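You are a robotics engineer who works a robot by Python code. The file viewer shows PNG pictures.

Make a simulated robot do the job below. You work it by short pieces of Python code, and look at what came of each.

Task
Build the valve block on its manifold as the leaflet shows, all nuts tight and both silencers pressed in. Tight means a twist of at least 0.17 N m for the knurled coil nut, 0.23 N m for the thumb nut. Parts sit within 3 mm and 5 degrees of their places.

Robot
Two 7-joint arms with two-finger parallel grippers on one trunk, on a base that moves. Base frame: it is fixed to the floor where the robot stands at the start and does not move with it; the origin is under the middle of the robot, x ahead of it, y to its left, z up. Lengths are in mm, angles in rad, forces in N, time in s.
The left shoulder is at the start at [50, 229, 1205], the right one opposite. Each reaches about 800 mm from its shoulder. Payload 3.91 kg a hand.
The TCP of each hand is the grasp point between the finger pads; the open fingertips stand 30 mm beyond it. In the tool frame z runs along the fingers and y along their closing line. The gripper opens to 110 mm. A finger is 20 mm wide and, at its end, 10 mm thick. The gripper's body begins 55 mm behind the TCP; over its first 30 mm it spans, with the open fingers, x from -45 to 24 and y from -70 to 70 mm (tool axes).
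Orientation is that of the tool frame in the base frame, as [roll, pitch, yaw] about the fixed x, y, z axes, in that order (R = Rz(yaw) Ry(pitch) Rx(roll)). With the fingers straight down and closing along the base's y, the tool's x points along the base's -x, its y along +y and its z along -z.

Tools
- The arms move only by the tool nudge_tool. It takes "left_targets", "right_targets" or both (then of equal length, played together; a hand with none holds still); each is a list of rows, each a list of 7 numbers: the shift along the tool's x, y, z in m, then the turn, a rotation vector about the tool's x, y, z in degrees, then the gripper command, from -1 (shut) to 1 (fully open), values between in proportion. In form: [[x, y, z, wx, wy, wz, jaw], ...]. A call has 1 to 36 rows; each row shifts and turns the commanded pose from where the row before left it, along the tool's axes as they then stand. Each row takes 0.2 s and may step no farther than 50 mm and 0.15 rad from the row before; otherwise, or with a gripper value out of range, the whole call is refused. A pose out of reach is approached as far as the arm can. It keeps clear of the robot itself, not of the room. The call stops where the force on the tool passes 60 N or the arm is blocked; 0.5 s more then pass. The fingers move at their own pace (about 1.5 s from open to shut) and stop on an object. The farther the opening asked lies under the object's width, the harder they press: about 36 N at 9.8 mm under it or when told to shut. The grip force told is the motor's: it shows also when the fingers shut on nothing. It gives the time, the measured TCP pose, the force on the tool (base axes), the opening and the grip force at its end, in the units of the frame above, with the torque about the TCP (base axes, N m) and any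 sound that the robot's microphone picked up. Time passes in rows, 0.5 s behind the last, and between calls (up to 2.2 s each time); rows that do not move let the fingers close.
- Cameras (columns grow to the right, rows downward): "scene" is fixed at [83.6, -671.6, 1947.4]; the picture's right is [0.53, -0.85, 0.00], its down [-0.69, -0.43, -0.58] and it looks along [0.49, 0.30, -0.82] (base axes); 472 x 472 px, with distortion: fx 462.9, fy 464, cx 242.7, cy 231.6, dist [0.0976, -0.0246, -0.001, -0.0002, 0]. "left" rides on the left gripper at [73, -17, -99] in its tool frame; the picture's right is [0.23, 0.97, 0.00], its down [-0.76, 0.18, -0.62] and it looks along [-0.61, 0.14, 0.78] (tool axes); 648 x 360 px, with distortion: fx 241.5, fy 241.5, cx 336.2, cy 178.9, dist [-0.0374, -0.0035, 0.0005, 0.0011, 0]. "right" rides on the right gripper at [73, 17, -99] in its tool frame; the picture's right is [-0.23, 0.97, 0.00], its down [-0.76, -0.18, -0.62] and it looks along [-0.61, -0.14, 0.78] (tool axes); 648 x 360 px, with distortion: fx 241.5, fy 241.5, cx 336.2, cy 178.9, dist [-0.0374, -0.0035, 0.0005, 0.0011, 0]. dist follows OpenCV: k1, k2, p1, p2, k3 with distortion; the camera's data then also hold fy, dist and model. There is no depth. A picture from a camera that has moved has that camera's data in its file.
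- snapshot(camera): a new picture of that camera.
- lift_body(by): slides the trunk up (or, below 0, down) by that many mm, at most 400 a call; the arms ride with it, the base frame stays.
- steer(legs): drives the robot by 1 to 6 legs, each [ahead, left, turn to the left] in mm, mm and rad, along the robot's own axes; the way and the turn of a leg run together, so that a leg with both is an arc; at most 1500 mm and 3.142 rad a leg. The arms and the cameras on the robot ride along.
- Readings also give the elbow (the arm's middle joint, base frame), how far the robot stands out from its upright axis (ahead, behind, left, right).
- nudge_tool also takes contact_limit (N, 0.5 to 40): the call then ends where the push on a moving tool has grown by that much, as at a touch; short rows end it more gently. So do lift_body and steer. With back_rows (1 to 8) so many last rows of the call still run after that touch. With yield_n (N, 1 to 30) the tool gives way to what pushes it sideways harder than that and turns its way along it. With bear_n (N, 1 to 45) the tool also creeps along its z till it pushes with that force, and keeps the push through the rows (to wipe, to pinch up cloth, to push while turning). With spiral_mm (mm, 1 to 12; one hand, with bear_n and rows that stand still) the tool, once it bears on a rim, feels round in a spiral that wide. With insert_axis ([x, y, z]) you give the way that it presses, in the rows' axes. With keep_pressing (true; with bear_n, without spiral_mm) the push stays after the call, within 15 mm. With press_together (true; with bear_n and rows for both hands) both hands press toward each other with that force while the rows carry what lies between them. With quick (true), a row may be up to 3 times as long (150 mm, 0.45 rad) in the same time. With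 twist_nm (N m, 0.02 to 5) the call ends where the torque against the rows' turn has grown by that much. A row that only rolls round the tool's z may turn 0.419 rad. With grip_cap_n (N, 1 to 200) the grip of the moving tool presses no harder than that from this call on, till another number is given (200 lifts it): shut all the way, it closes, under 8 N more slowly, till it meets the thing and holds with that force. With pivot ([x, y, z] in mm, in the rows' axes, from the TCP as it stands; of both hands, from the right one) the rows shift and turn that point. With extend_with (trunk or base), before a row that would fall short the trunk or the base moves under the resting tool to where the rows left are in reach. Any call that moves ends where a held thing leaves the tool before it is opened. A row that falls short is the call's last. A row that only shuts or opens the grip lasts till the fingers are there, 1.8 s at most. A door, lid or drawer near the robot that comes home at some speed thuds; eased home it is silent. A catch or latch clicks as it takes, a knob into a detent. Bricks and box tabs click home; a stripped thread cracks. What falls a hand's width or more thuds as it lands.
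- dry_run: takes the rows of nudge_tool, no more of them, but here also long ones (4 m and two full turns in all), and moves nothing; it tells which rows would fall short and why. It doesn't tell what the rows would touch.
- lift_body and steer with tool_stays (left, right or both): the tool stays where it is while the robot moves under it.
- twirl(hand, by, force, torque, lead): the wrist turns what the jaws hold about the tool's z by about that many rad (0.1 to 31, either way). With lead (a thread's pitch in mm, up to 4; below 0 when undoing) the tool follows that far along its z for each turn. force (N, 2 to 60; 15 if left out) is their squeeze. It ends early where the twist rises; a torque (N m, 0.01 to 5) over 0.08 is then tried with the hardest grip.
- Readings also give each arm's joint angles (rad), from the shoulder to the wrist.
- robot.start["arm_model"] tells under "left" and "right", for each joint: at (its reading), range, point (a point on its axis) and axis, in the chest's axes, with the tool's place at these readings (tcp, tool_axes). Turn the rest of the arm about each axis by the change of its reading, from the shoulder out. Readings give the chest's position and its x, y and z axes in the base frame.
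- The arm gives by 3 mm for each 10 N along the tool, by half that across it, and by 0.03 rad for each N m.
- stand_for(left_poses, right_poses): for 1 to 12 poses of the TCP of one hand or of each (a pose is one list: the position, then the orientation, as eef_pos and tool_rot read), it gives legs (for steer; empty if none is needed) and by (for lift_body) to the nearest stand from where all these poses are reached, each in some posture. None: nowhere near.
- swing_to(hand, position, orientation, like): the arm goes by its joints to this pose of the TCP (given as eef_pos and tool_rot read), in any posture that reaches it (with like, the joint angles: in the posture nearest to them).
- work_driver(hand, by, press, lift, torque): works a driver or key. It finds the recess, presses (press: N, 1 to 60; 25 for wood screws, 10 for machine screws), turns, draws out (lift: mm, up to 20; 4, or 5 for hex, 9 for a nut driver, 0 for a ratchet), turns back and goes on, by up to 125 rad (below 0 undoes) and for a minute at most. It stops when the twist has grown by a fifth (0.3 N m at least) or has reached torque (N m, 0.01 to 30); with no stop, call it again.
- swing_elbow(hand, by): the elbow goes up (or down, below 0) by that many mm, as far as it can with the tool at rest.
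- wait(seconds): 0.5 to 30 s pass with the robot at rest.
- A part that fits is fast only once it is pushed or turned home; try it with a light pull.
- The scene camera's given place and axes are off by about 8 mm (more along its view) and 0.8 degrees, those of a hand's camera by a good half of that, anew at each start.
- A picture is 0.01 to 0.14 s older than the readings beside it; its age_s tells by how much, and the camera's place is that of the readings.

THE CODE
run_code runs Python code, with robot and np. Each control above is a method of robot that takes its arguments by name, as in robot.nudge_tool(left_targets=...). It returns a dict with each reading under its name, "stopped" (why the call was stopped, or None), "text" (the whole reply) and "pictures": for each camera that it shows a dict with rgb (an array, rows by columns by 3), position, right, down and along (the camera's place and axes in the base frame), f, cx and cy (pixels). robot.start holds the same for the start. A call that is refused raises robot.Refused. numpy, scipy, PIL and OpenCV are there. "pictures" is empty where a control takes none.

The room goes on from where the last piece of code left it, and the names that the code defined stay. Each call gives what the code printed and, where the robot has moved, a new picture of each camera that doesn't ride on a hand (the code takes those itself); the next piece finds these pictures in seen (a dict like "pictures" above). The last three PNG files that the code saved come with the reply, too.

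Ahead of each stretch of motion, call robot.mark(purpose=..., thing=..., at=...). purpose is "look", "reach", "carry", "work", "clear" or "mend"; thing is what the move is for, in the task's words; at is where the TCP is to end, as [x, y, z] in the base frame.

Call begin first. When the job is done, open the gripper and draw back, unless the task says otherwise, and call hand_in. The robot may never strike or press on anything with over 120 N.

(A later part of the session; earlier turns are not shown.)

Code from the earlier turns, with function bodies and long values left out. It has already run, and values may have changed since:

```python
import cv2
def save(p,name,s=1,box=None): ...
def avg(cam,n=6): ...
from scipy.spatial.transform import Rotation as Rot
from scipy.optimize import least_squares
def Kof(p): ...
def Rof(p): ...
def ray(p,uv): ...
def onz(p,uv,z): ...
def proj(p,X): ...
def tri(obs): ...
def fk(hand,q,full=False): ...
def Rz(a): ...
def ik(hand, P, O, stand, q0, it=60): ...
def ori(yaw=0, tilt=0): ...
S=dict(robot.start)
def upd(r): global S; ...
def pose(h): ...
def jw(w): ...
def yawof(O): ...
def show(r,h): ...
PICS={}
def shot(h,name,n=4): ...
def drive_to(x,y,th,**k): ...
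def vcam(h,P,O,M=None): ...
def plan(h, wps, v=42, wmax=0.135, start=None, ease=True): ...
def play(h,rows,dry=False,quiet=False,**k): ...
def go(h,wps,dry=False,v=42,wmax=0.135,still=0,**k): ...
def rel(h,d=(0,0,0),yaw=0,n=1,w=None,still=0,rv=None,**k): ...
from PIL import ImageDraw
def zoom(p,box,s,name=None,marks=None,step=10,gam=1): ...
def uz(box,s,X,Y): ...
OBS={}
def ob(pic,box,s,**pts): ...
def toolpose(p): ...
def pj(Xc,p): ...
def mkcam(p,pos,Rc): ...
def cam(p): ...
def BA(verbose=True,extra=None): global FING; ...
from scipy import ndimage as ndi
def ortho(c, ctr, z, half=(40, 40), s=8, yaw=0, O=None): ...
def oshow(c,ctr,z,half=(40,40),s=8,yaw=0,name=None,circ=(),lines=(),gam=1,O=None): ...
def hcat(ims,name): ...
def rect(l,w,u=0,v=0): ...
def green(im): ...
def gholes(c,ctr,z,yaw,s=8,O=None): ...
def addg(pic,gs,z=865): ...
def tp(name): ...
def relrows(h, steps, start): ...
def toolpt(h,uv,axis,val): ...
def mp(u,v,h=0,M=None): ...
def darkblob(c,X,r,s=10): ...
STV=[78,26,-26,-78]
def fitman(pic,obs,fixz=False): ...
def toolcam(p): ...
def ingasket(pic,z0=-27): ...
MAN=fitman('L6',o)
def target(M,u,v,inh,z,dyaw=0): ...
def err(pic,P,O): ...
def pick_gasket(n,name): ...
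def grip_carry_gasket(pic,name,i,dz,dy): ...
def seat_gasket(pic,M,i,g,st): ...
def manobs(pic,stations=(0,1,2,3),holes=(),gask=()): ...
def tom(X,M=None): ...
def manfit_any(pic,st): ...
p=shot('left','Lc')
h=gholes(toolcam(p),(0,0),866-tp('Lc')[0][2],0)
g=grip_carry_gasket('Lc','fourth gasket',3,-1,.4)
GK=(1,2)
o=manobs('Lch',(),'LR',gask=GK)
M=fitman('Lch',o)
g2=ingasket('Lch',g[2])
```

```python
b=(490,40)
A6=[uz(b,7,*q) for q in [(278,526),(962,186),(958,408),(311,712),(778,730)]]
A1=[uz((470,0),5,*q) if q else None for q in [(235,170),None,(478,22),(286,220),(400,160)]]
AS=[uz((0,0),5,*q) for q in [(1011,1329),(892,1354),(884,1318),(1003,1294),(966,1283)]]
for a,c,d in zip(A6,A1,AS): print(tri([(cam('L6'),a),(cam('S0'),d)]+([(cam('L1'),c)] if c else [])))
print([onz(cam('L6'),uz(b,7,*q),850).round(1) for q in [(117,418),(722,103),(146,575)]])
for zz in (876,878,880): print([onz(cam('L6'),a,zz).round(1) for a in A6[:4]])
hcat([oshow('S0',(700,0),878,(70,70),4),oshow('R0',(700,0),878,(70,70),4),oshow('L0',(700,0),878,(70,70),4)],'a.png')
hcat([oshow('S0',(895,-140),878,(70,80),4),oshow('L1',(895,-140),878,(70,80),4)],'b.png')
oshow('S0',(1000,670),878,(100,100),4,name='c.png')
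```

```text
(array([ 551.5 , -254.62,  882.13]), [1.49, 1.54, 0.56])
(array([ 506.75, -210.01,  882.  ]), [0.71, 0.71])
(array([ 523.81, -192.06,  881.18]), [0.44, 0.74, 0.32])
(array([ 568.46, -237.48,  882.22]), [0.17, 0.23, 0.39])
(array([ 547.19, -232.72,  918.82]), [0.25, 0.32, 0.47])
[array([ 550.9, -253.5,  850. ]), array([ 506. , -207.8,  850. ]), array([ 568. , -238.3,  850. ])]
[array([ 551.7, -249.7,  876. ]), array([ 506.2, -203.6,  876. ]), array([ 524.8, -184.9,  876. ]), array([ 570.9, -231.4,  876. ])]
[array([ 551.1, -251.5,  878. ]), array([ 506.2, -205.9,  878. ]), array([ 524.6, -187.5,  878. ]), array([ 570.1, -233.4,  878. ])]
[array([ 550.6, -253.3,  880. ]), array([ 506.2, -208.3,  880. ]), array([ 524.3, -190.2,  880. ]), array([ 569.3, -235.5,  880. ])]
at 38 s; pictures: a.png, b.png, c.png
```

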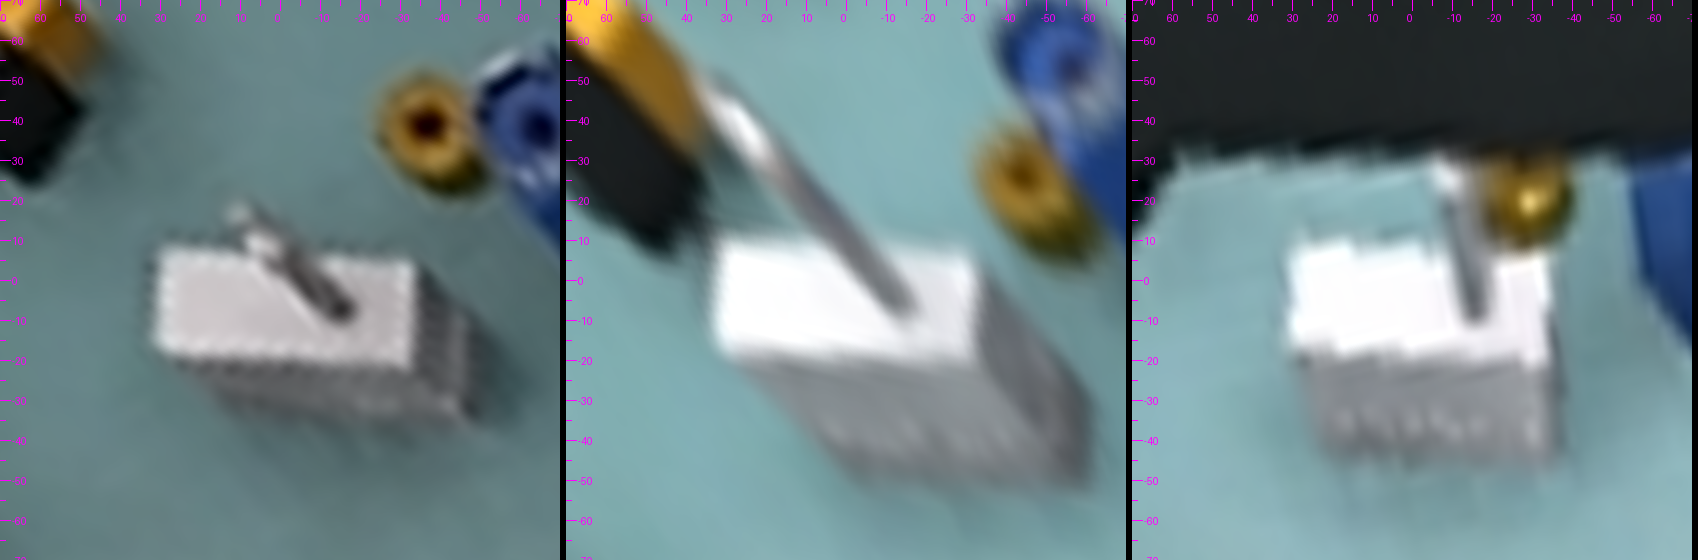

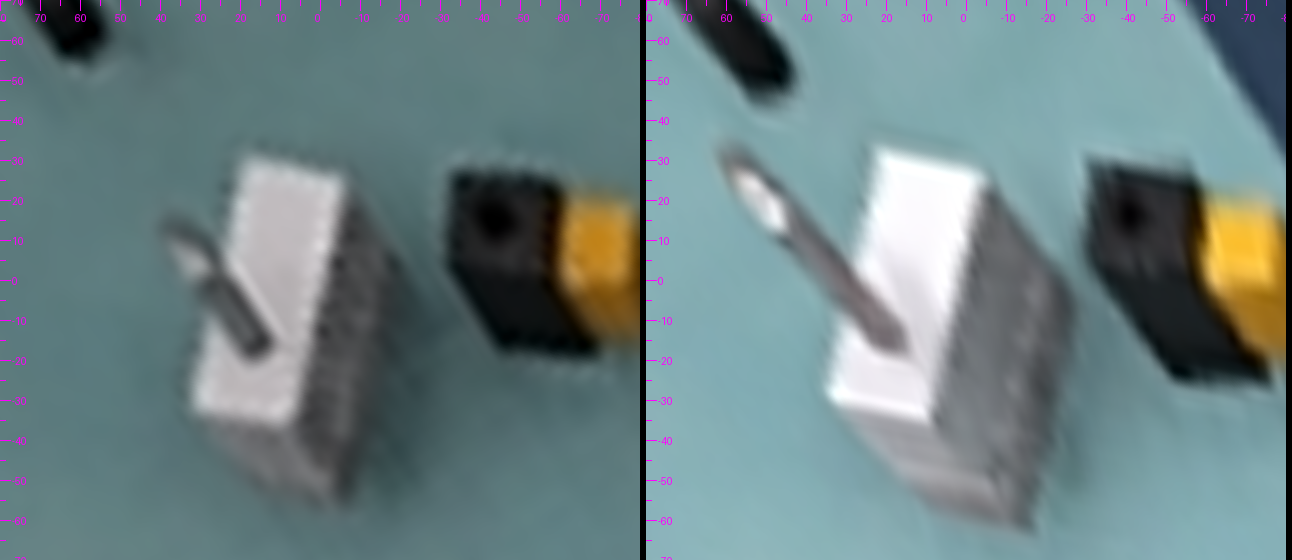

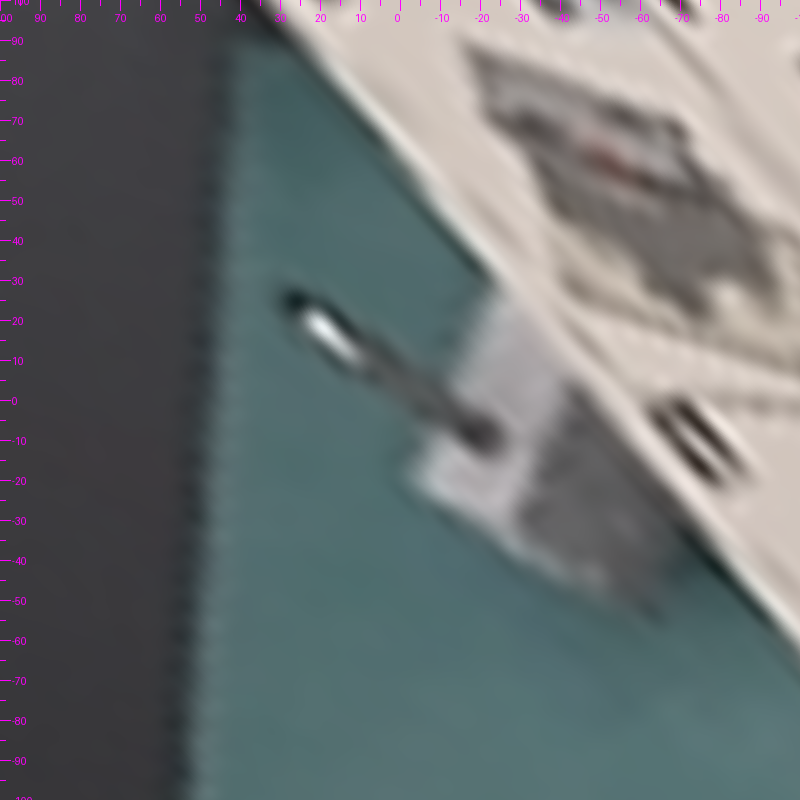

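```python
def boxpts(l,w,z0,z1,u=0,v=0): return np.array([[u+a*l/2,v+b*w/2,z] for a in(-1,1) for b in(-1,1) for z in(z0,z1)])
def occmask(p,held=None,world=(),c=None):
    # pixels hidden by the gripper, the held part (boxes in the tool-fixed frame) and boxes in the world
    m=np.zeros((360,648),np.uint8);tc=toolcam(p);w=p['w']
    B=[boxpts(21,11.5,-31,0,0,s*(w/2+5.2)) for s in(-1,1)]+[boxpts(21,17,-1,50,0,s*(w/2+8)) for s in(-1,1)]+list(held or [])
    for b in B: cv2.fillConvexPoly(m,cv2.convexHull(proj(tc,b).round().astype(np.int32)),1)
    for b in world:
        if ((b-c['position'])@Rof(c))[:,2].min()>20 and np.abs(proj(c,b)).max()<1500: cv2.fillConvexPoly(m,cv2.convexHull(proj(c,b).round().astype(np.int32)),1)
    poly=[(128,186),(545,250),(590,325),(648,360),(0,360),(62,255)] if p['hand']=='left' else [(160,234),(494,191),(536,260),(600,360),(60,360),(122,295)]
    cv2.fillPoly(m,[np.array(poly,np.int32)],1)
    return ndi.binary_dilation(m,iterations=2)
def rectsegs(l,w,z,u=0,v=0,sides='fblr'):
    q={'f':((-1,-1),(-1,1)),'b':((1,-1),(1,1)),'l':((-1,1),(1,1)),'r':((-1,-1),(1,-1))}
    return [tuple(np.array([u+a*l/2,v+b*w/2,z]) for a,b in q[s]) for s in sides]
def segpts(segs,step=2.):
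    P=[];T=[]
    for a,b in segs:
        a=np.array(a,float);b=np.array(b,float);L=np.linalg.norm(b-a);n=max(1,int((L-2)/step))
        for t in np.linspace(1.2/L,1-1.2/L,n): P.append(a+(b-a)*t);T.append((b-a)/L)
    return np.array(P),np.array(T)
def circpts(r,z,u=0,v=0,n=24,a0=0,a1=360):
    a=np.radians(np.linspace(a0,a1,n,endpoint=False));return np.c_[u+r*np.cos(a),v+r*np.sin(a),np.full(n,z)],np.c_[-np.sin(a),np.cos(a),0*a]
def cat(*l): return np.concatenate([a[0] for a in l]),np.concatenate([a[1] for a in l])
def xf(M,P): 
    R=Rz(np.radians(M[3]))
    if len(M)>4: R=R@Rot.from_rotvec(np.radians([M[4],M[5],0])).as_matrix()
    return np.array(M[:3])+np.asarray(P)@R.T
def edgefit(c,model,M0,sig,mask=None,search=(4,2.5,1.5),minc=4,quiet=False,draw=None):
    P,T=model;img=cv2.GaussianBlur(np.asarray(c['rgb']).astype(np.float32),(0,0),.6);M=np.array(M0,float);M0=M.copy();H,W=img.shape[:2]
    for sr in search:
        X=xf(M,P);front=((X-c['position'])@Rof(c));uv=proj(c,X);t=proj(c,xf(M,P+T*.5))-uv;t/=np.linalg.norm(t,axis=1)[:,None];n=np.c_[-t[:,1],t[:,0]]
        ok=(front[:,2]>20)&(np.hypot(front[:,0],front[:,1])<1.9*front[:,2])&(uv[:,0]>4)&(uv[:,0]<W-5)&(uv[:,1]>4)&(uv[:,1]<H-5)
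        if mask is not None: ok[ok]=~mask[uv[ok,1].round().astype(int),uv[ok,0].round().astype(int)]
        ds=np.arange(-sr-.5,sr+.51,.25);Q=uv[:,None,:]+ds[None,:,None]*n[:,None,:]
        pr=sum(cv2.remap(img,(Q[...,0]+k*t[:,None,0]).astype(np.float32),(Q[...,1]+k*t[:,None,1]).astype(np.float32),cv2.INTER_CUBIC,borderMode=cv2.BORDER_REPLICATE) for k in(-1,0,1))/3
        g=np.linalg.norm(pr[:,4:]-pr[:,:-4],axis=2);dd=ds[2:-2];i=g.argmax(1);gm=g.max(1);ok&=(i>0)&(i<len(dd)-1)&(gm>minc);i=np.clip(i,1,len(dd)-2);r=np.arange(len(i))
        d=dd[i]+.25*.5*(g[r,i-1]-g[r,i+1])/(g[r,i-1]-2*g[r,i]+g[r,i+1]-1e-9);E=uv+d[:,None]*n
        f=lambda m: np.r_[((proj(c,xf(m,P[ok]))-E[ok])*n[ok]).sum(1)/.6,(m-M0)/sig]
        s=least_squares(f,M,loss='cauchy',f_scale=1.);M=s.x
    rs=s.fun[:-len(M)]*.6
    if not quiet: print('fit',M,'n',ok.sum(),'med px %.2f'%np.median(np.abs(rs)),'inl %.2f'%(np.abs(rs)<.7).mean(),'sd',np.sqrt(np.diag(np.linalg.pinv(s.jac.T@s.jac))))
    if draw:
        box,sc_,name=draw;im=zoom(c,box,sc_,gam=.75);dr=ImageDraw.Draw(im)
        for q,o in zip(proj(c,xf(M,P)),ok):
            x=(q[0]-box[0]+.5)*sc_;y=(q[1]-box[1]+.5)*sc_
            if abs(x)<5000 and abs(y)<5000: dr.ellipse([x-1,y-1,x+1,y+1],fill=(255,0,0) if o else (255,255,0))
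        im.save(name)
    return M
VTOP=segpts(rectsegs(64,26,0))
def manmodel(gask=(0,1,2,3),valves=()):
    l=[segpts(rectsegs(72,276,0,sides='fb'),4),segpts(rectsegs(72,276,0,sides='lr'),3),circpts(4,0,22,120,12),circpts(4,0,22,-120,12)]
    l+=[segpts(rectsegs(64,26,1.5,0,STV[i]),3) for i in gask]+[segpts(rectsegs(64,26,31.5,0,STV[i]),3) for i in valves]
    return cat(*l)
HG=[boxpts(66,28,-29,-24)]
for pic,gk in [('L6',()),('Lah',(0,)),('Lbh',(0,1)),('Lch',(0,1,2))]:
    edgefit(cam(pic),manmodel(gk),MAN,[3,3,1,.3],occmask(PICS[pic],HG),draw=((100,0,648,260),3,'a.png'))
VA=edgefit(cam('L6'),VTOP,[537.5,-222,880,-45.3],[3,3,.3,3],draw=((490,40,648,170),5,'b.png'))
```

```text
fit [ 569.18 -464.12  879.95   -3.57] n 133 med px 0.13 inl 0.97 sd [0.05 0.12 0.11 0.04]
fit [ 569.17 -462.68  880.11   -3.61] n 203 med px 0.20 inl 0.88 sd [0.05 0.08 0.08 0.03]
fit [ 569.56 -463.36  880.7    -3.61] n 229 med px 0.21 inl 0.85 sd [0.05 0.06 0.08 0.03]
fit [ 568.6  -463.58  879.96   -3.62] n 271 med px 0.23 inl 0.83 sd [0.05 0.07 0.08 0.03]
fit [ 537.61 -221.64  879.58  -45.39] n 80 med px 0.09 inl 1.00 sd [0.12 0.45 0.41 0.23]
at 38 s; pictures: a.png, b.png
```

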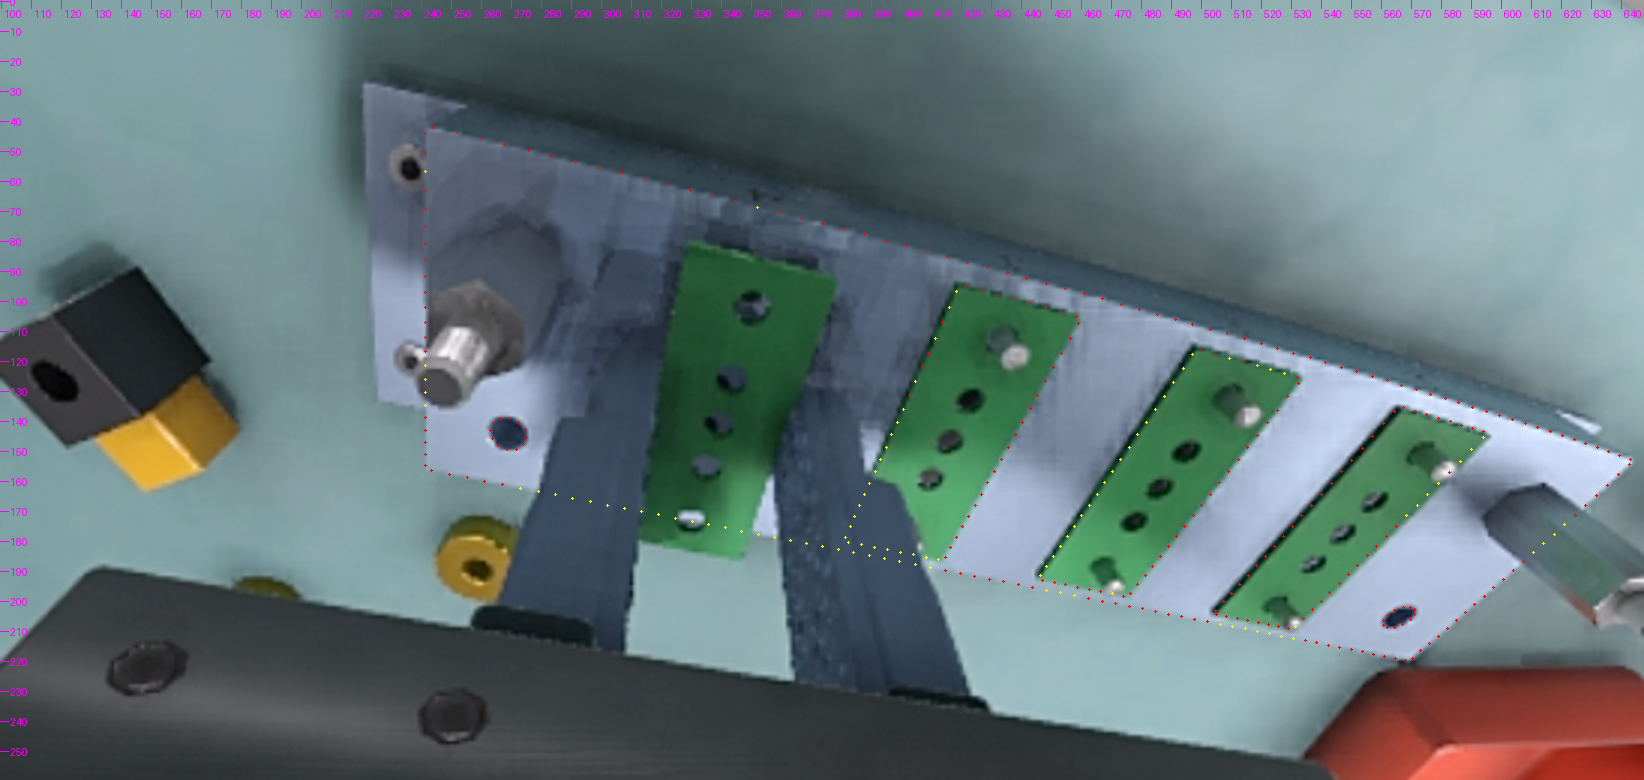

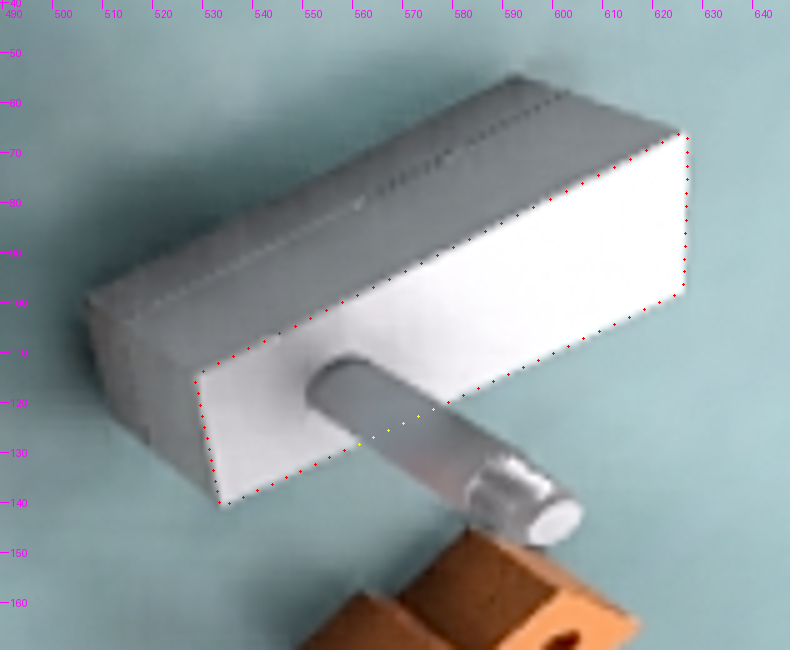

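```python
MAN=np.array([569.1,-463.7,880.1,-3.55])
play('left',[[0]*6+[jw(36)]],quiet=True)
P,O=pose('left')
robot.mark(purpose='reach',thing='first valve',at=[VA[0],VA[1],888])
wp=[(P+[0,3,45],None,38),((560,-400,985),ori(-15),46),((VA[0],VA[1]-12,972),ori(VA[3])),((VA[0],VA[1],930),ori(VA[3]))]
go('left',wp,dry=True)
go('left',wp)
p=shot('left','VA1');print(tp('VA1')[0])
VA1=edgefit(cam(p),VTOP,VA,[3,3,.5,3],occmask(p),draw=((150,20,520,260),4,'a.png'))
```

```text
11 left hand would fall short: row 9, 10 (row 9: joint 4 at its end (1 is at the shoulder); short by 31.0 mm and 0.105 rad; the last pose is in reach with the trunk moved by 50.0 mm; with extend_with the robot looks for a place from which the rows are in reach)
t 40.4 left P [ 545.  -270.4  977.3] yaw -36.82 zax [-0.05  0.22] w 46.2 g 0.0 F [0.1, 0.1, 0.2] M [0.03, 0.03, 0.03] q [ 1.87  0.86 -2.06  2.51 -1.66  1.26 -1.72] chestz 1205.3 | stop: None
    left hand out of reach, approached as far as the arm can: row 9 (row 9: joint 4 at its end (1 is at the shoulder); short by 29.0 mm and 0.105 rad) / left joints allow a turn about the tool's z of: [1.222, -4.712]
[ 545.38 -270.18  977.37]
fit [ 538.67 -222.07  879.42  -45.49] n 82 med px 0.13 inl 0.99 sd [0.13 0.1  0.38 0.22]
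at 40 s; pictures: scene, a.png
```

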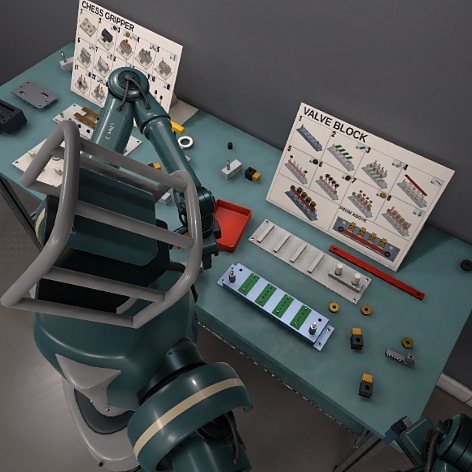

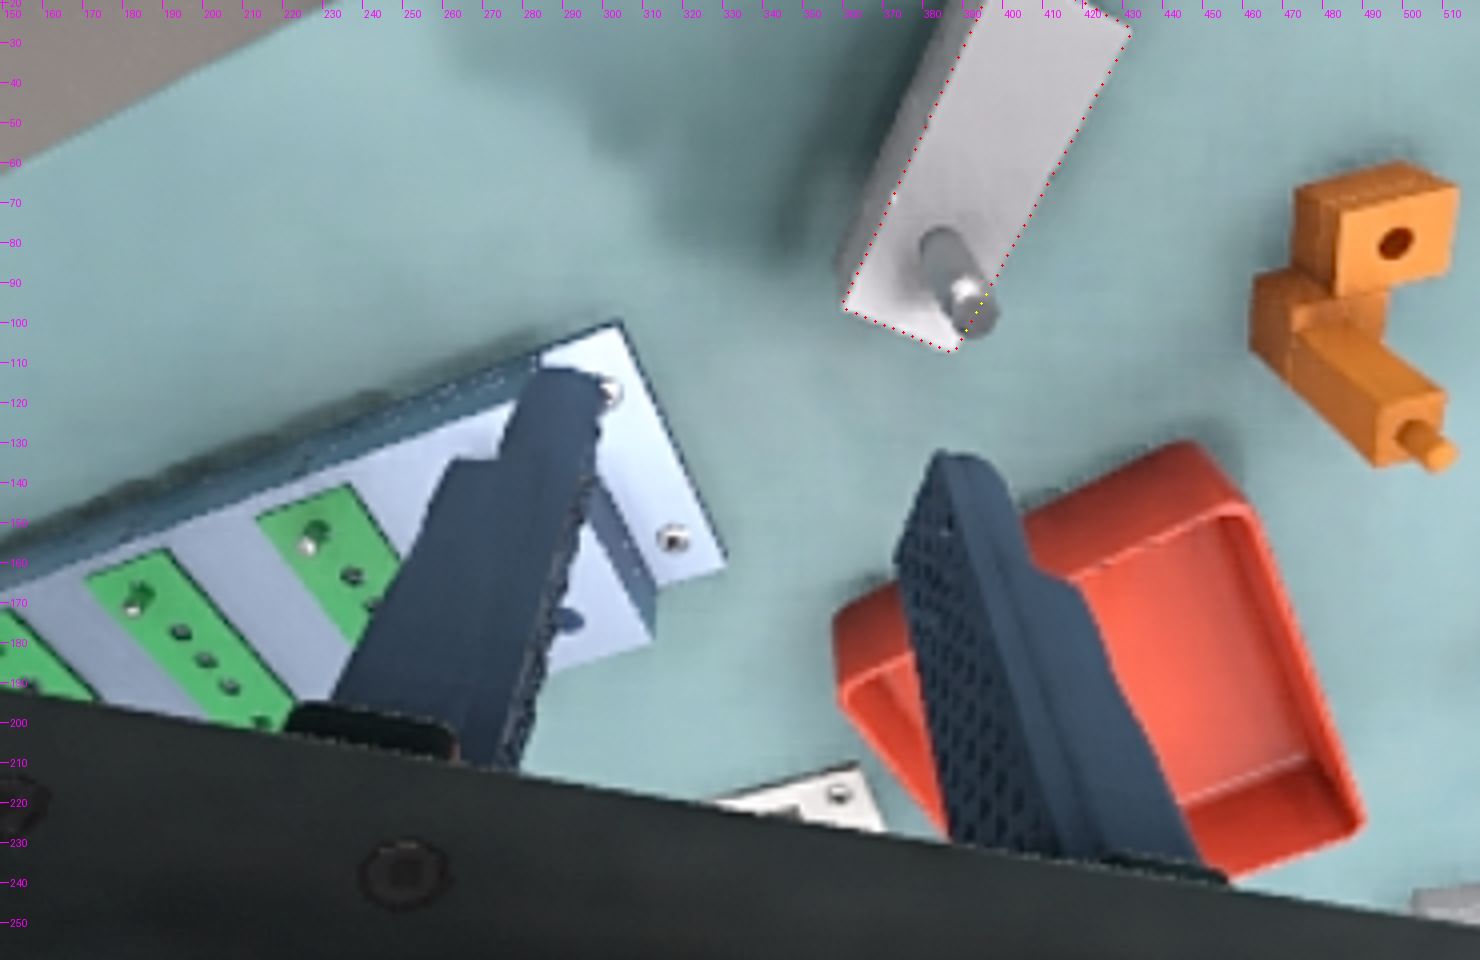

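```python
def ok(h,rows):
    r=robot.dry_run(**{h+'_targets':rows[:36]})
    if 'every row is in reach' not in r['text']: print('DRY:',r['text']);return False
    return True
def go(h,wps,v=42,wmax=0.135,still=0,start=None,tail=(),**k):
    rows=plan(h,wps,v,wmax,start=start); rows+=[[0]*6+[rows[-1][6]]]*still+list(tail)
    assert ok(h,rows),'not in reach'
    return play(h,rows,**k)
r=upd(robot.lift_body(by=70,tool_stays='left'));show(r,'left')
VA=VA1
go('left',[((VA[0],VA[1]-4,952),ori(VA[3])),((VA[0],VA[1],925),ori(VA[3])),((VA[0],VA[1],889),ori(VA[3]))])
p=shot('left','VA2');print(tp('VA2')[0])
def invalve(pic,M0,draw=True,sig=(3,3,1,3)):
    p=PICS[pic];mod=cat(VTOP,segpts([((-32,s*13,0),(-32,s*13,-30)) for s in(-1,1)]+[((-32,-13,-30),(-32,13,-30))]),circpts(3.6,38.5,14,0,12))
    return edgefit(toolcam(p),mod,M0,sig,occmask(p,[boxpts(9,9,M0[2]+2,M0[2]+25,M0[0]+14,M0[1])]),draw=((230,30,450,240),5,'a.png') if draw else None)
v=invalve('VA2',[0,0,880-tp('VA2')[0][2],0])
```

```text
t 42.2 left P [ 545.9 -269.7  977. ] yaw -36.76 zax [-0.06  0.3 ] w 46.2 g 0.1 F [-0.5, -0.9, 0.4] M [0.06, -0.01, 0.0] q [ 1.68  0.81 -2.18  2.43 -1.93  1.18 -1.66] chestz 1275.7 | stop: None
t 43.4 left P [ 538.1 -222.7  887.9] yaw -45.35 zax [-0.23 -0.14] w 46.2 g 0.0 F [0.4, 0.1, 0.3] M [-0.01, -0.02, -0.02] q [ 1.33  0.97 -2.2   2.35 -2.31  1.13 -1.89] chestz 1274.3 | stop: None
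    left joints allow a turn about the tool's z of: [1.222, -5.236]
[ 538.37 -222.52  887.91]
fit [ 0.2   0.03 -8.55 -0.32] n 111 med px 0.35 inl 0.77 sd [0.16 0.11 0.38 0.16]
at 43 s; pictures: scene, a.png
```

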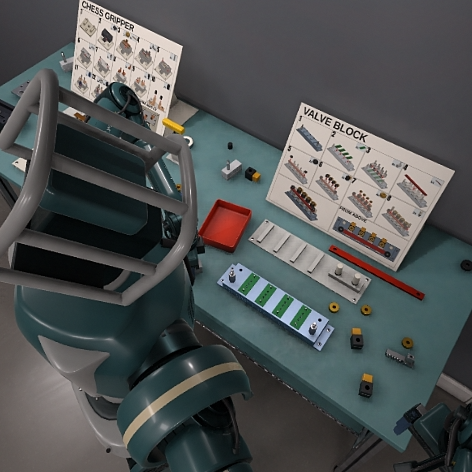

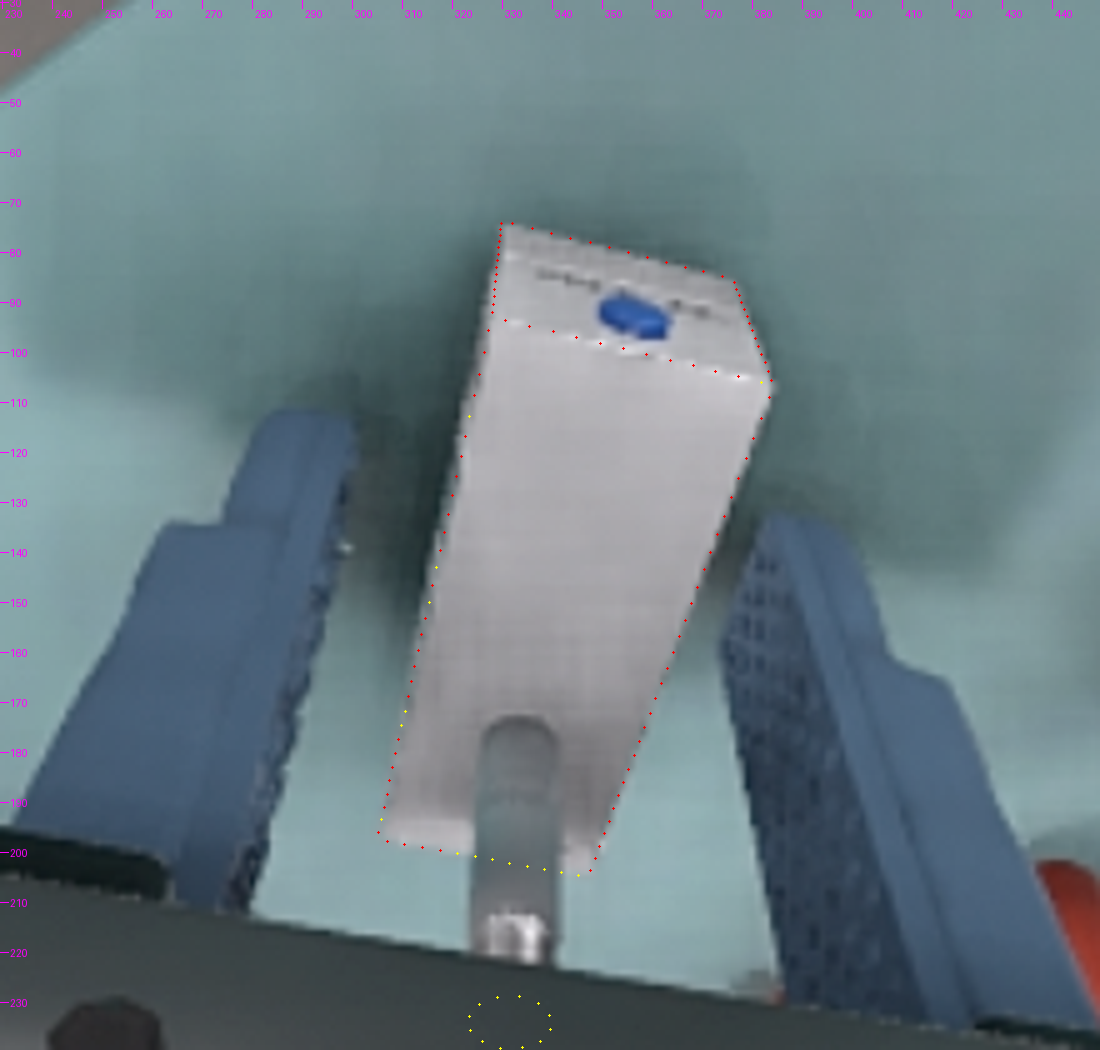

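```python
def grip(h,cap,w=0):
    return play(h,[[0]*6+[jw(w)]],grip_cap_n=cap)
def carry_valve(pic,name,i,v,via):
    Pt,Ot=target(MAN,0,STV[i],[v[0],v[1],0,0],MAN[2]+13.5+30-v[2])
    robot.mark(purpose='carry',thing=name,at=[Pt[0],Pt[1],Pt[2]-12])
    go('left',via+[(Pt+[0,0,25],Ot),(Pt,Ot)],start=tp(pic));shot('left',pic+'h')
def hv(v): return [boxpts(66,28,v[2]-31,v[2]+1,v[0],v[1])]
def posts(): return [xf(MAN,boxpts(20,20,0,52,-18,s*120)) for s in(-1,1)]
def vboxes(l): return [xf(MAN,boxpts(62,24,0,31,0,STV[i])) for i in l]
def stems(l): return [xf(MAN,boxpts(9,9,33,71,14,STV[i])) for i in l]
def locman(pic,held,gk,vs,extra=(),draw=((100,0,648,260),3,'b.png'),model=None,M0=None):
    c=cam(pic);p=PICS[pic]
    if model is None: model=manmodel(gk,())
    return edgefit(c,model,MAN if M0 is None else M0,[3,3,1,.3],occmask(p,held,posts()+vboxes(vs)+stems(vs)+list(extra),c),draw=draw)
grip('left',30)
shot('left','VA3');v=invalve('VA3',v,False)
P,O=pose('left')
carry_valve('VA3','first valve',3,v,[(P+[3,-3,45],None),((560,-290,982),ori(-30)),((568,-420,985),ori(-10))])
v2=invalve('VA3h',v);M=locman('VA3h',hv(v),(0,1,2),());err('VA3h',*target(M,0,STV[3],v2,M[2]+31.5-v2[2]))
```

```text
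t 44.5 left P [ 537.8 -221.5  889.5] yaw -45.35 zax [-0.23 -0.14] w 25.6 g 27.5 F [1.0, -0.3, -0.5] M [0.03, 0.01, 0.0] q [ 1.33  0.97 -2.2   2.35 -2.3   1.13 -1.89] chestz 1274.3 | stop: None
    left joints allow a turn about the tool's z of: [1.222, -5.236]
fit [ 0.09 -0.37 -8.96  0.13] n 69 med px 0.33 inl 0.91 sd [0.18 0.15 0.53 0.21]
t 47.4 left P [ 565.6 -542.6  935. ] yaw -3.59 zax [ 0.05 -0.15] w 25.5 g 28.1 F [-0.5, -0.1, -1.7] M [0.02, 0.03, 0.0] q [ 1.35  0.02 -1.8   1.44 -1.76  1.32 -1.28] chestz 1274.7 | stop: None
    left joints allow a turn about the tool's z of: [1.745, -4.712]
fit [ 0.65  0.1  -9.84  0.05] n 64 med px 0.15 inl 0.95 sd [0.17 0.15 0.53 0.2 ]
fit [ 569.02 -463.32  880.02   -3.49] n 248 med px 0.23 inl 0.80 sd [0.06 0.1  0.12 0.03]
to go [ -1.38   1.16 -13.1 ] rot [0.09 0.04 0.06]
at 47 s; pictures: scene, a.png, b.png
```

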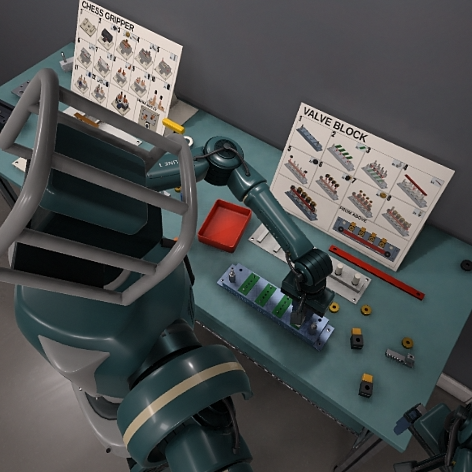

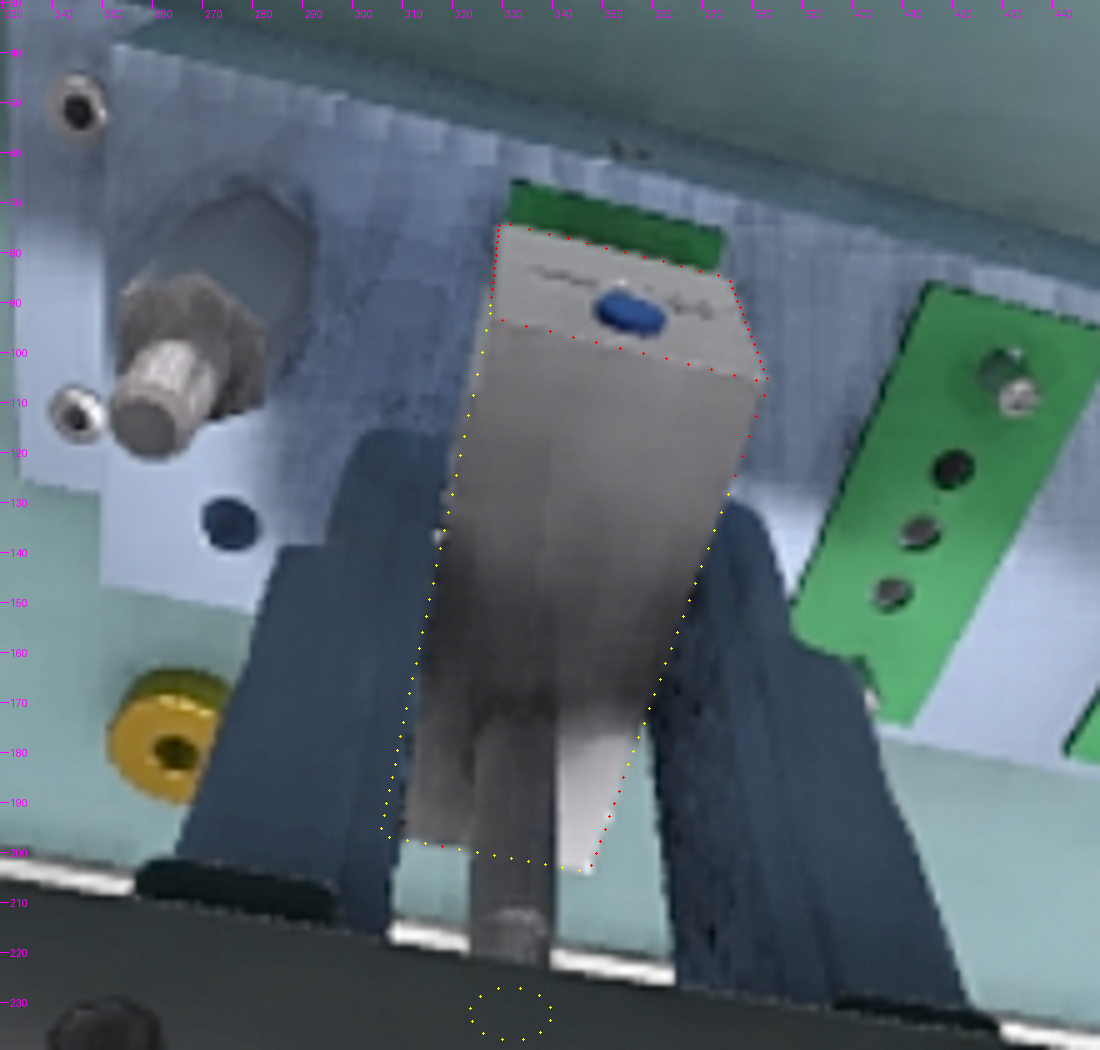

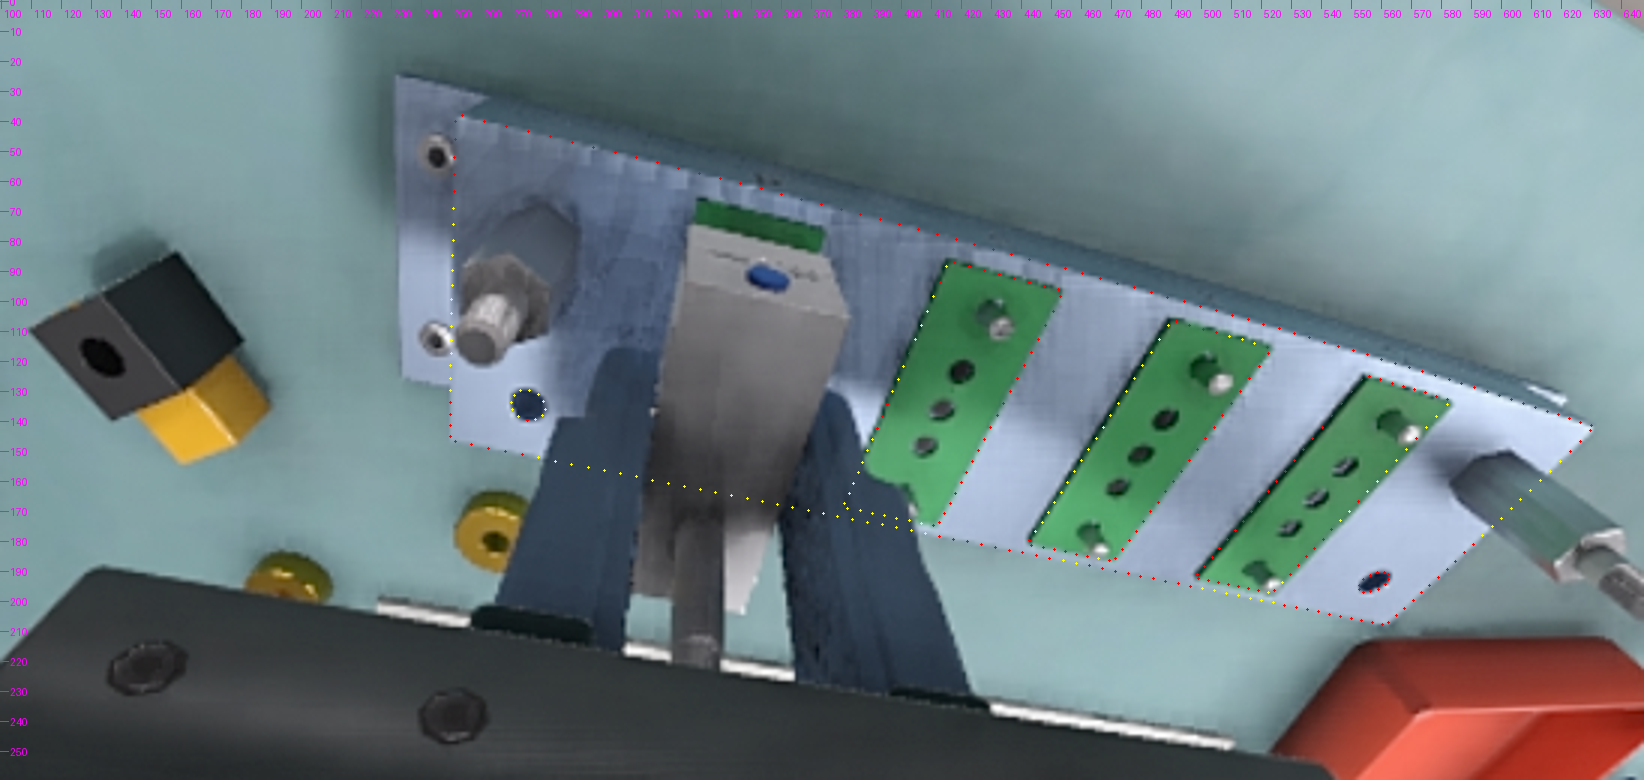

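```python
def seat_valve(pic,M,i,v,gk,vs,lim=10):
    Pt,Ot=target(M,0,STV[i],v,M[2]+31.5-v[2]);Pn,On=tp(pic)
    r=play('left',relrows('left',[([Pt[0],Pt[1],Pt[2]+10.5],Ot,None,1),(Pt-[0,0,2.5],Ot,None,5)],tp(pic)),contact_limit=lim)
    p=shot('left',pic+'s');M2=locman(pic+'s',hv(v),gk,vs,M0=M);e,_=err(pic+'s',*target(M2,0,STV[i],v,M2[2]+31.5-v[2]));return e
v=np.array([.3,0,-9.1,0])
seat_valve('VA3h',M,3,v,(0,1,2),())
```

```text
t 49.4 left P [ 563.8 -539.3  920.2] yaw -3.70 zax [-0.18 -0.14] w 25.5 g 27.3 F [-0.1, 1.0, 0.7] M [-0.01, -0.01, 0.0] q [ 1.33  0.02 -1.81  1.43 -1.78  1.29 -1.29] chestz 1274.6 | stop: stopped in row 6 (left hand): the force on the tool changed by as much as was asked; the commanded pose now lies on the row's line, as far along as the tool got
    left joints allow a turn about the tool's z of: [1.745, -4.712] / stopped in row 6 (left hand): the force on the tool changed by as much as was asked; the commanded pose now lies on the row's line, as far along as the tool got
fit [ 569.09 -462.95  879.67   -3.57] n 238 med px 0.25 inl 0.79 sd [0.06 0.11 0.11 0.03]
to go [ 0.17 -0.29 -0.55] rot [ 0.14 -0.17  0.13]
at 49 s; pictures: scene, b.png
```

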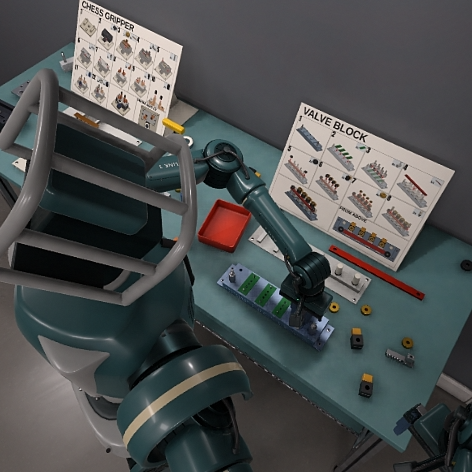

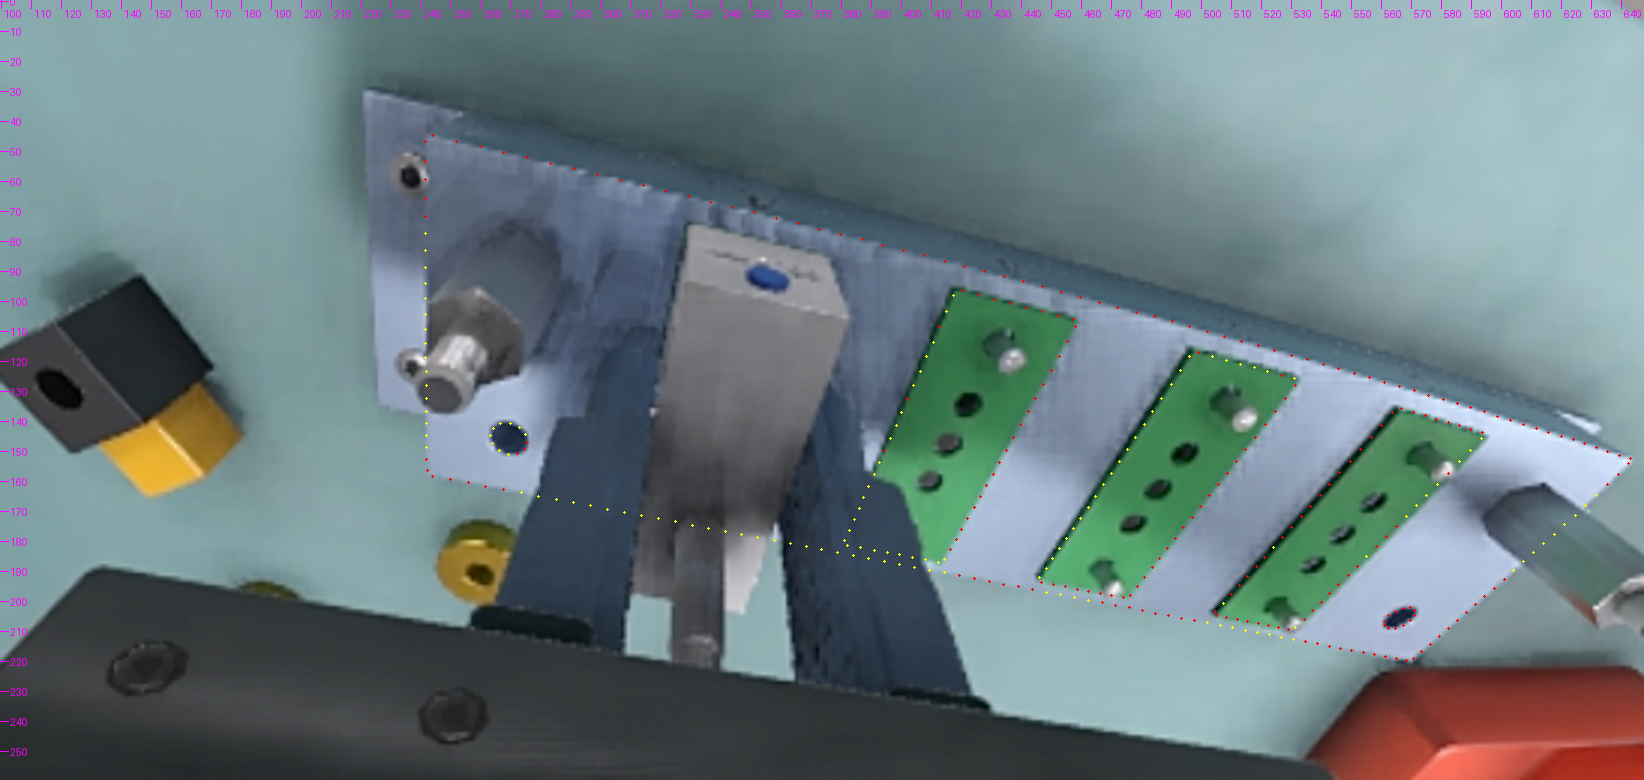

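```python
def release(h,w): return play(h,[[0]*6+[jw(w)]],quiet=True)
VB=edgefit(cam('R0'),VTOP,[694,-1,880,-93],[4,4,.1,3],search=(2,1.5))
VB=edgefit(cam('S0'),VTOP,[694,-1,880,-93],[4,4,.1,3],search=(2,1.5))
release('left',37)
P,O=pose('left')
robot.mark(purpose='reach',thing='second valve',at=[VB[0],VB[1],888])
go('left',[(P+[0,0,35],None,38),(P+[25,5,72],None,46),((660,-200,1000),ori(50)),((VB[0],VB[1]-8,975),ori(VB[3]+180)),((VB[0],VB[1],940),ori(VB[3]+180))])
p=shot('left','VB1');print(tp('VB1')[0])
VB=edgefit(cam(p),VTOP,VB,[3,3,.5,3],occmask(p),draw=((100,0,600,260),3,'a.png'))
```

```text
fit [692.13  -2.19 880.   -92.78] n 80 med px 0.21 inl 0.99 sd [0.36 0.4  0.1  0.94]
fit [692.04  -2.78 880.   -92.79] n 80 med px 0.04 inl 0.97 sd [0.28 0.43 0.1  0.77]
t 53.9 left P [691.   -2.1 941.4] yaw 87.07 zax [-0.38  0.02] w 45.6 g 0.1 F [-0.3, 0.1, 0.2] M [0.05, 0.03, 0.01] q [ 1.32  1.71 -1.84  2.   -1.76  1.09 -0.84] chestz 1273.5 | stop: None
    left joints allow a turn about the tool's z of: [2.094, -3.84]
[691.39  -3.05 940.51]
fit [693.97  -1.69 879.96 -92.69] n 86 med px 0.17 inl 1.00 sd [0.07 0.15 0.33 0.19]
at 54 s; pictures: scene, a.png
```

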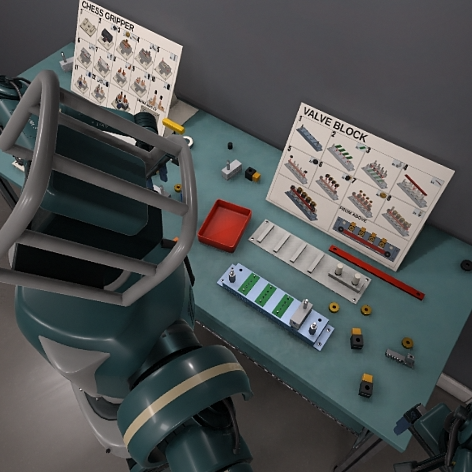

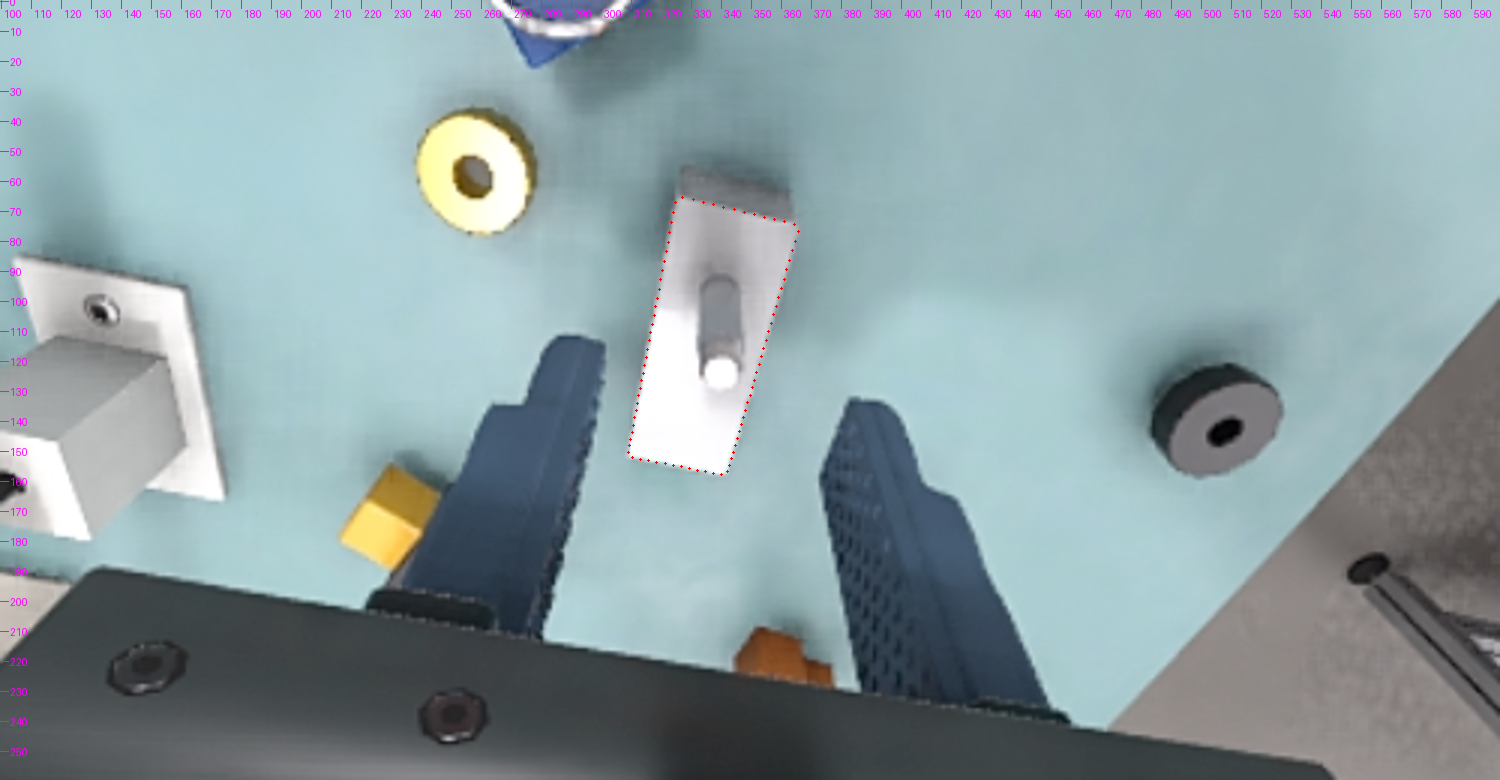

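```python
OBS[('VB1','nut1')]=uz((100,0),3,473,177);OBS[('VB1','tn1')]=uz((100,0),3,1225,432)
def invalve(pic,M0,draw=True,sig=(3,3,1,3),rev=False):
    p=PICS[pic];su=-14 if rev else 14
    mod=cat(VTOP,segpts([((-32,s*13,0),(-32,s*13,-30)) for s in(-1,1)]+[((-32,-13,-30),(-32,13,-30))]))
    return edgefit(toolcam(p),mod,M0,sig,occmask(p,[boxpts(9,9,M0[2]+2,M0[2]+39,M0[0]+su,M0[1])]),draw=((230,30,450,240),4,'a.png') if draw else None)
def carry_valve(pic,name,i,v,via,dyaw=0):
    Pt,Ot=target(MAN,0,STV[i],[v[0],v[1],0,0],MAN[2]+13.5+30-v[2],dyaw)
    robot.mark(purpose='carry',thing=name,at=[Pt[0],Pt[1],Pt[2]-12])
    go('left',via+[(Pt+[0,0,25],Ot),(Pt,Ot)],start=tp(pic));shot('left',pic+'h')
a=VB[3]+180
go('left',[((VB[0],VB[1],922),ori(a),42),((VB[0],VB[1],888.5),ori(a))],start=tp('VB1'),tail=[[0]*6+[-1]],grip_cap_n=30)
shot('left','VB2');print(tp('VB2')[0]);v=invalve('VB2',[0,0,880-tp('VB2')[0][2],0],False,rev=True)
assert 24<S['left_width']<27
P,O=pose('left')
carry_valve('VB2','second valve',2,v,[(P+[0,0,50],None),((670,-120,990),ori(110)),((600,-400,995),ori(165))],180)
v2=invalve('VB2h',v,rev=True);M=locman('VB2h',hv(v),(0,1),(3,));err('VB2h',*target(M,0,STV[2],v2,M[2]+31.5-v2[2],180))
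```

```text
t 55.8 left P [693.2  -0.6 888.5] yaw 87.64 zax [0.1  0.28] w 25.6 g 27.3 F [0.6, -0.1, -0.5] M [-0.04, 0.01, -0.07] q [ 1.23  1.61 -1.92  1.89 -1.82  0.92 -0.79] chestz 1273.4 | stop: None
    left joints allow a turn about the tool's z of: [2.094, -3.665]
[693.1   -1.55 888.56]
fit [-0.43 -0.06 -8.1   0.04] n 68 med px 0.26 inl 0.94 sd [0.12 0.16 0.27 0.29]
t 59.6 left P [ 566.2 -490.4  931.5] yaw 176.22 zax [ 0.22 -0.16] w 25.5 g 27.5 F [-1.0, 0.6, -1.2] M [0.0, -0.01, 0.01] q [ 1.27  0.2  -1.73  1.66 -1.89  1.38  1.9 ] chestz 1276.4 | stop: None
    left joints allow a turn about the tool's z of: [4.887, -1.571]
fit [-0.79 -0.81 -7.79  1.15] n 60 med px 0.34 inl 0.77 sd [0.15 0.17 0.32 0.29]
fit [ 570.25 -463.7   880.06   -3.56] n 232 med px 0.23 inl 0.87 sd [0.04 0.06 0.09 0.03]
to go [  0.73  -0.1  -11.99] rot [ 0.17  0.26 -0.97]
at 60 s; pictures: scene, a.png, b.png
```

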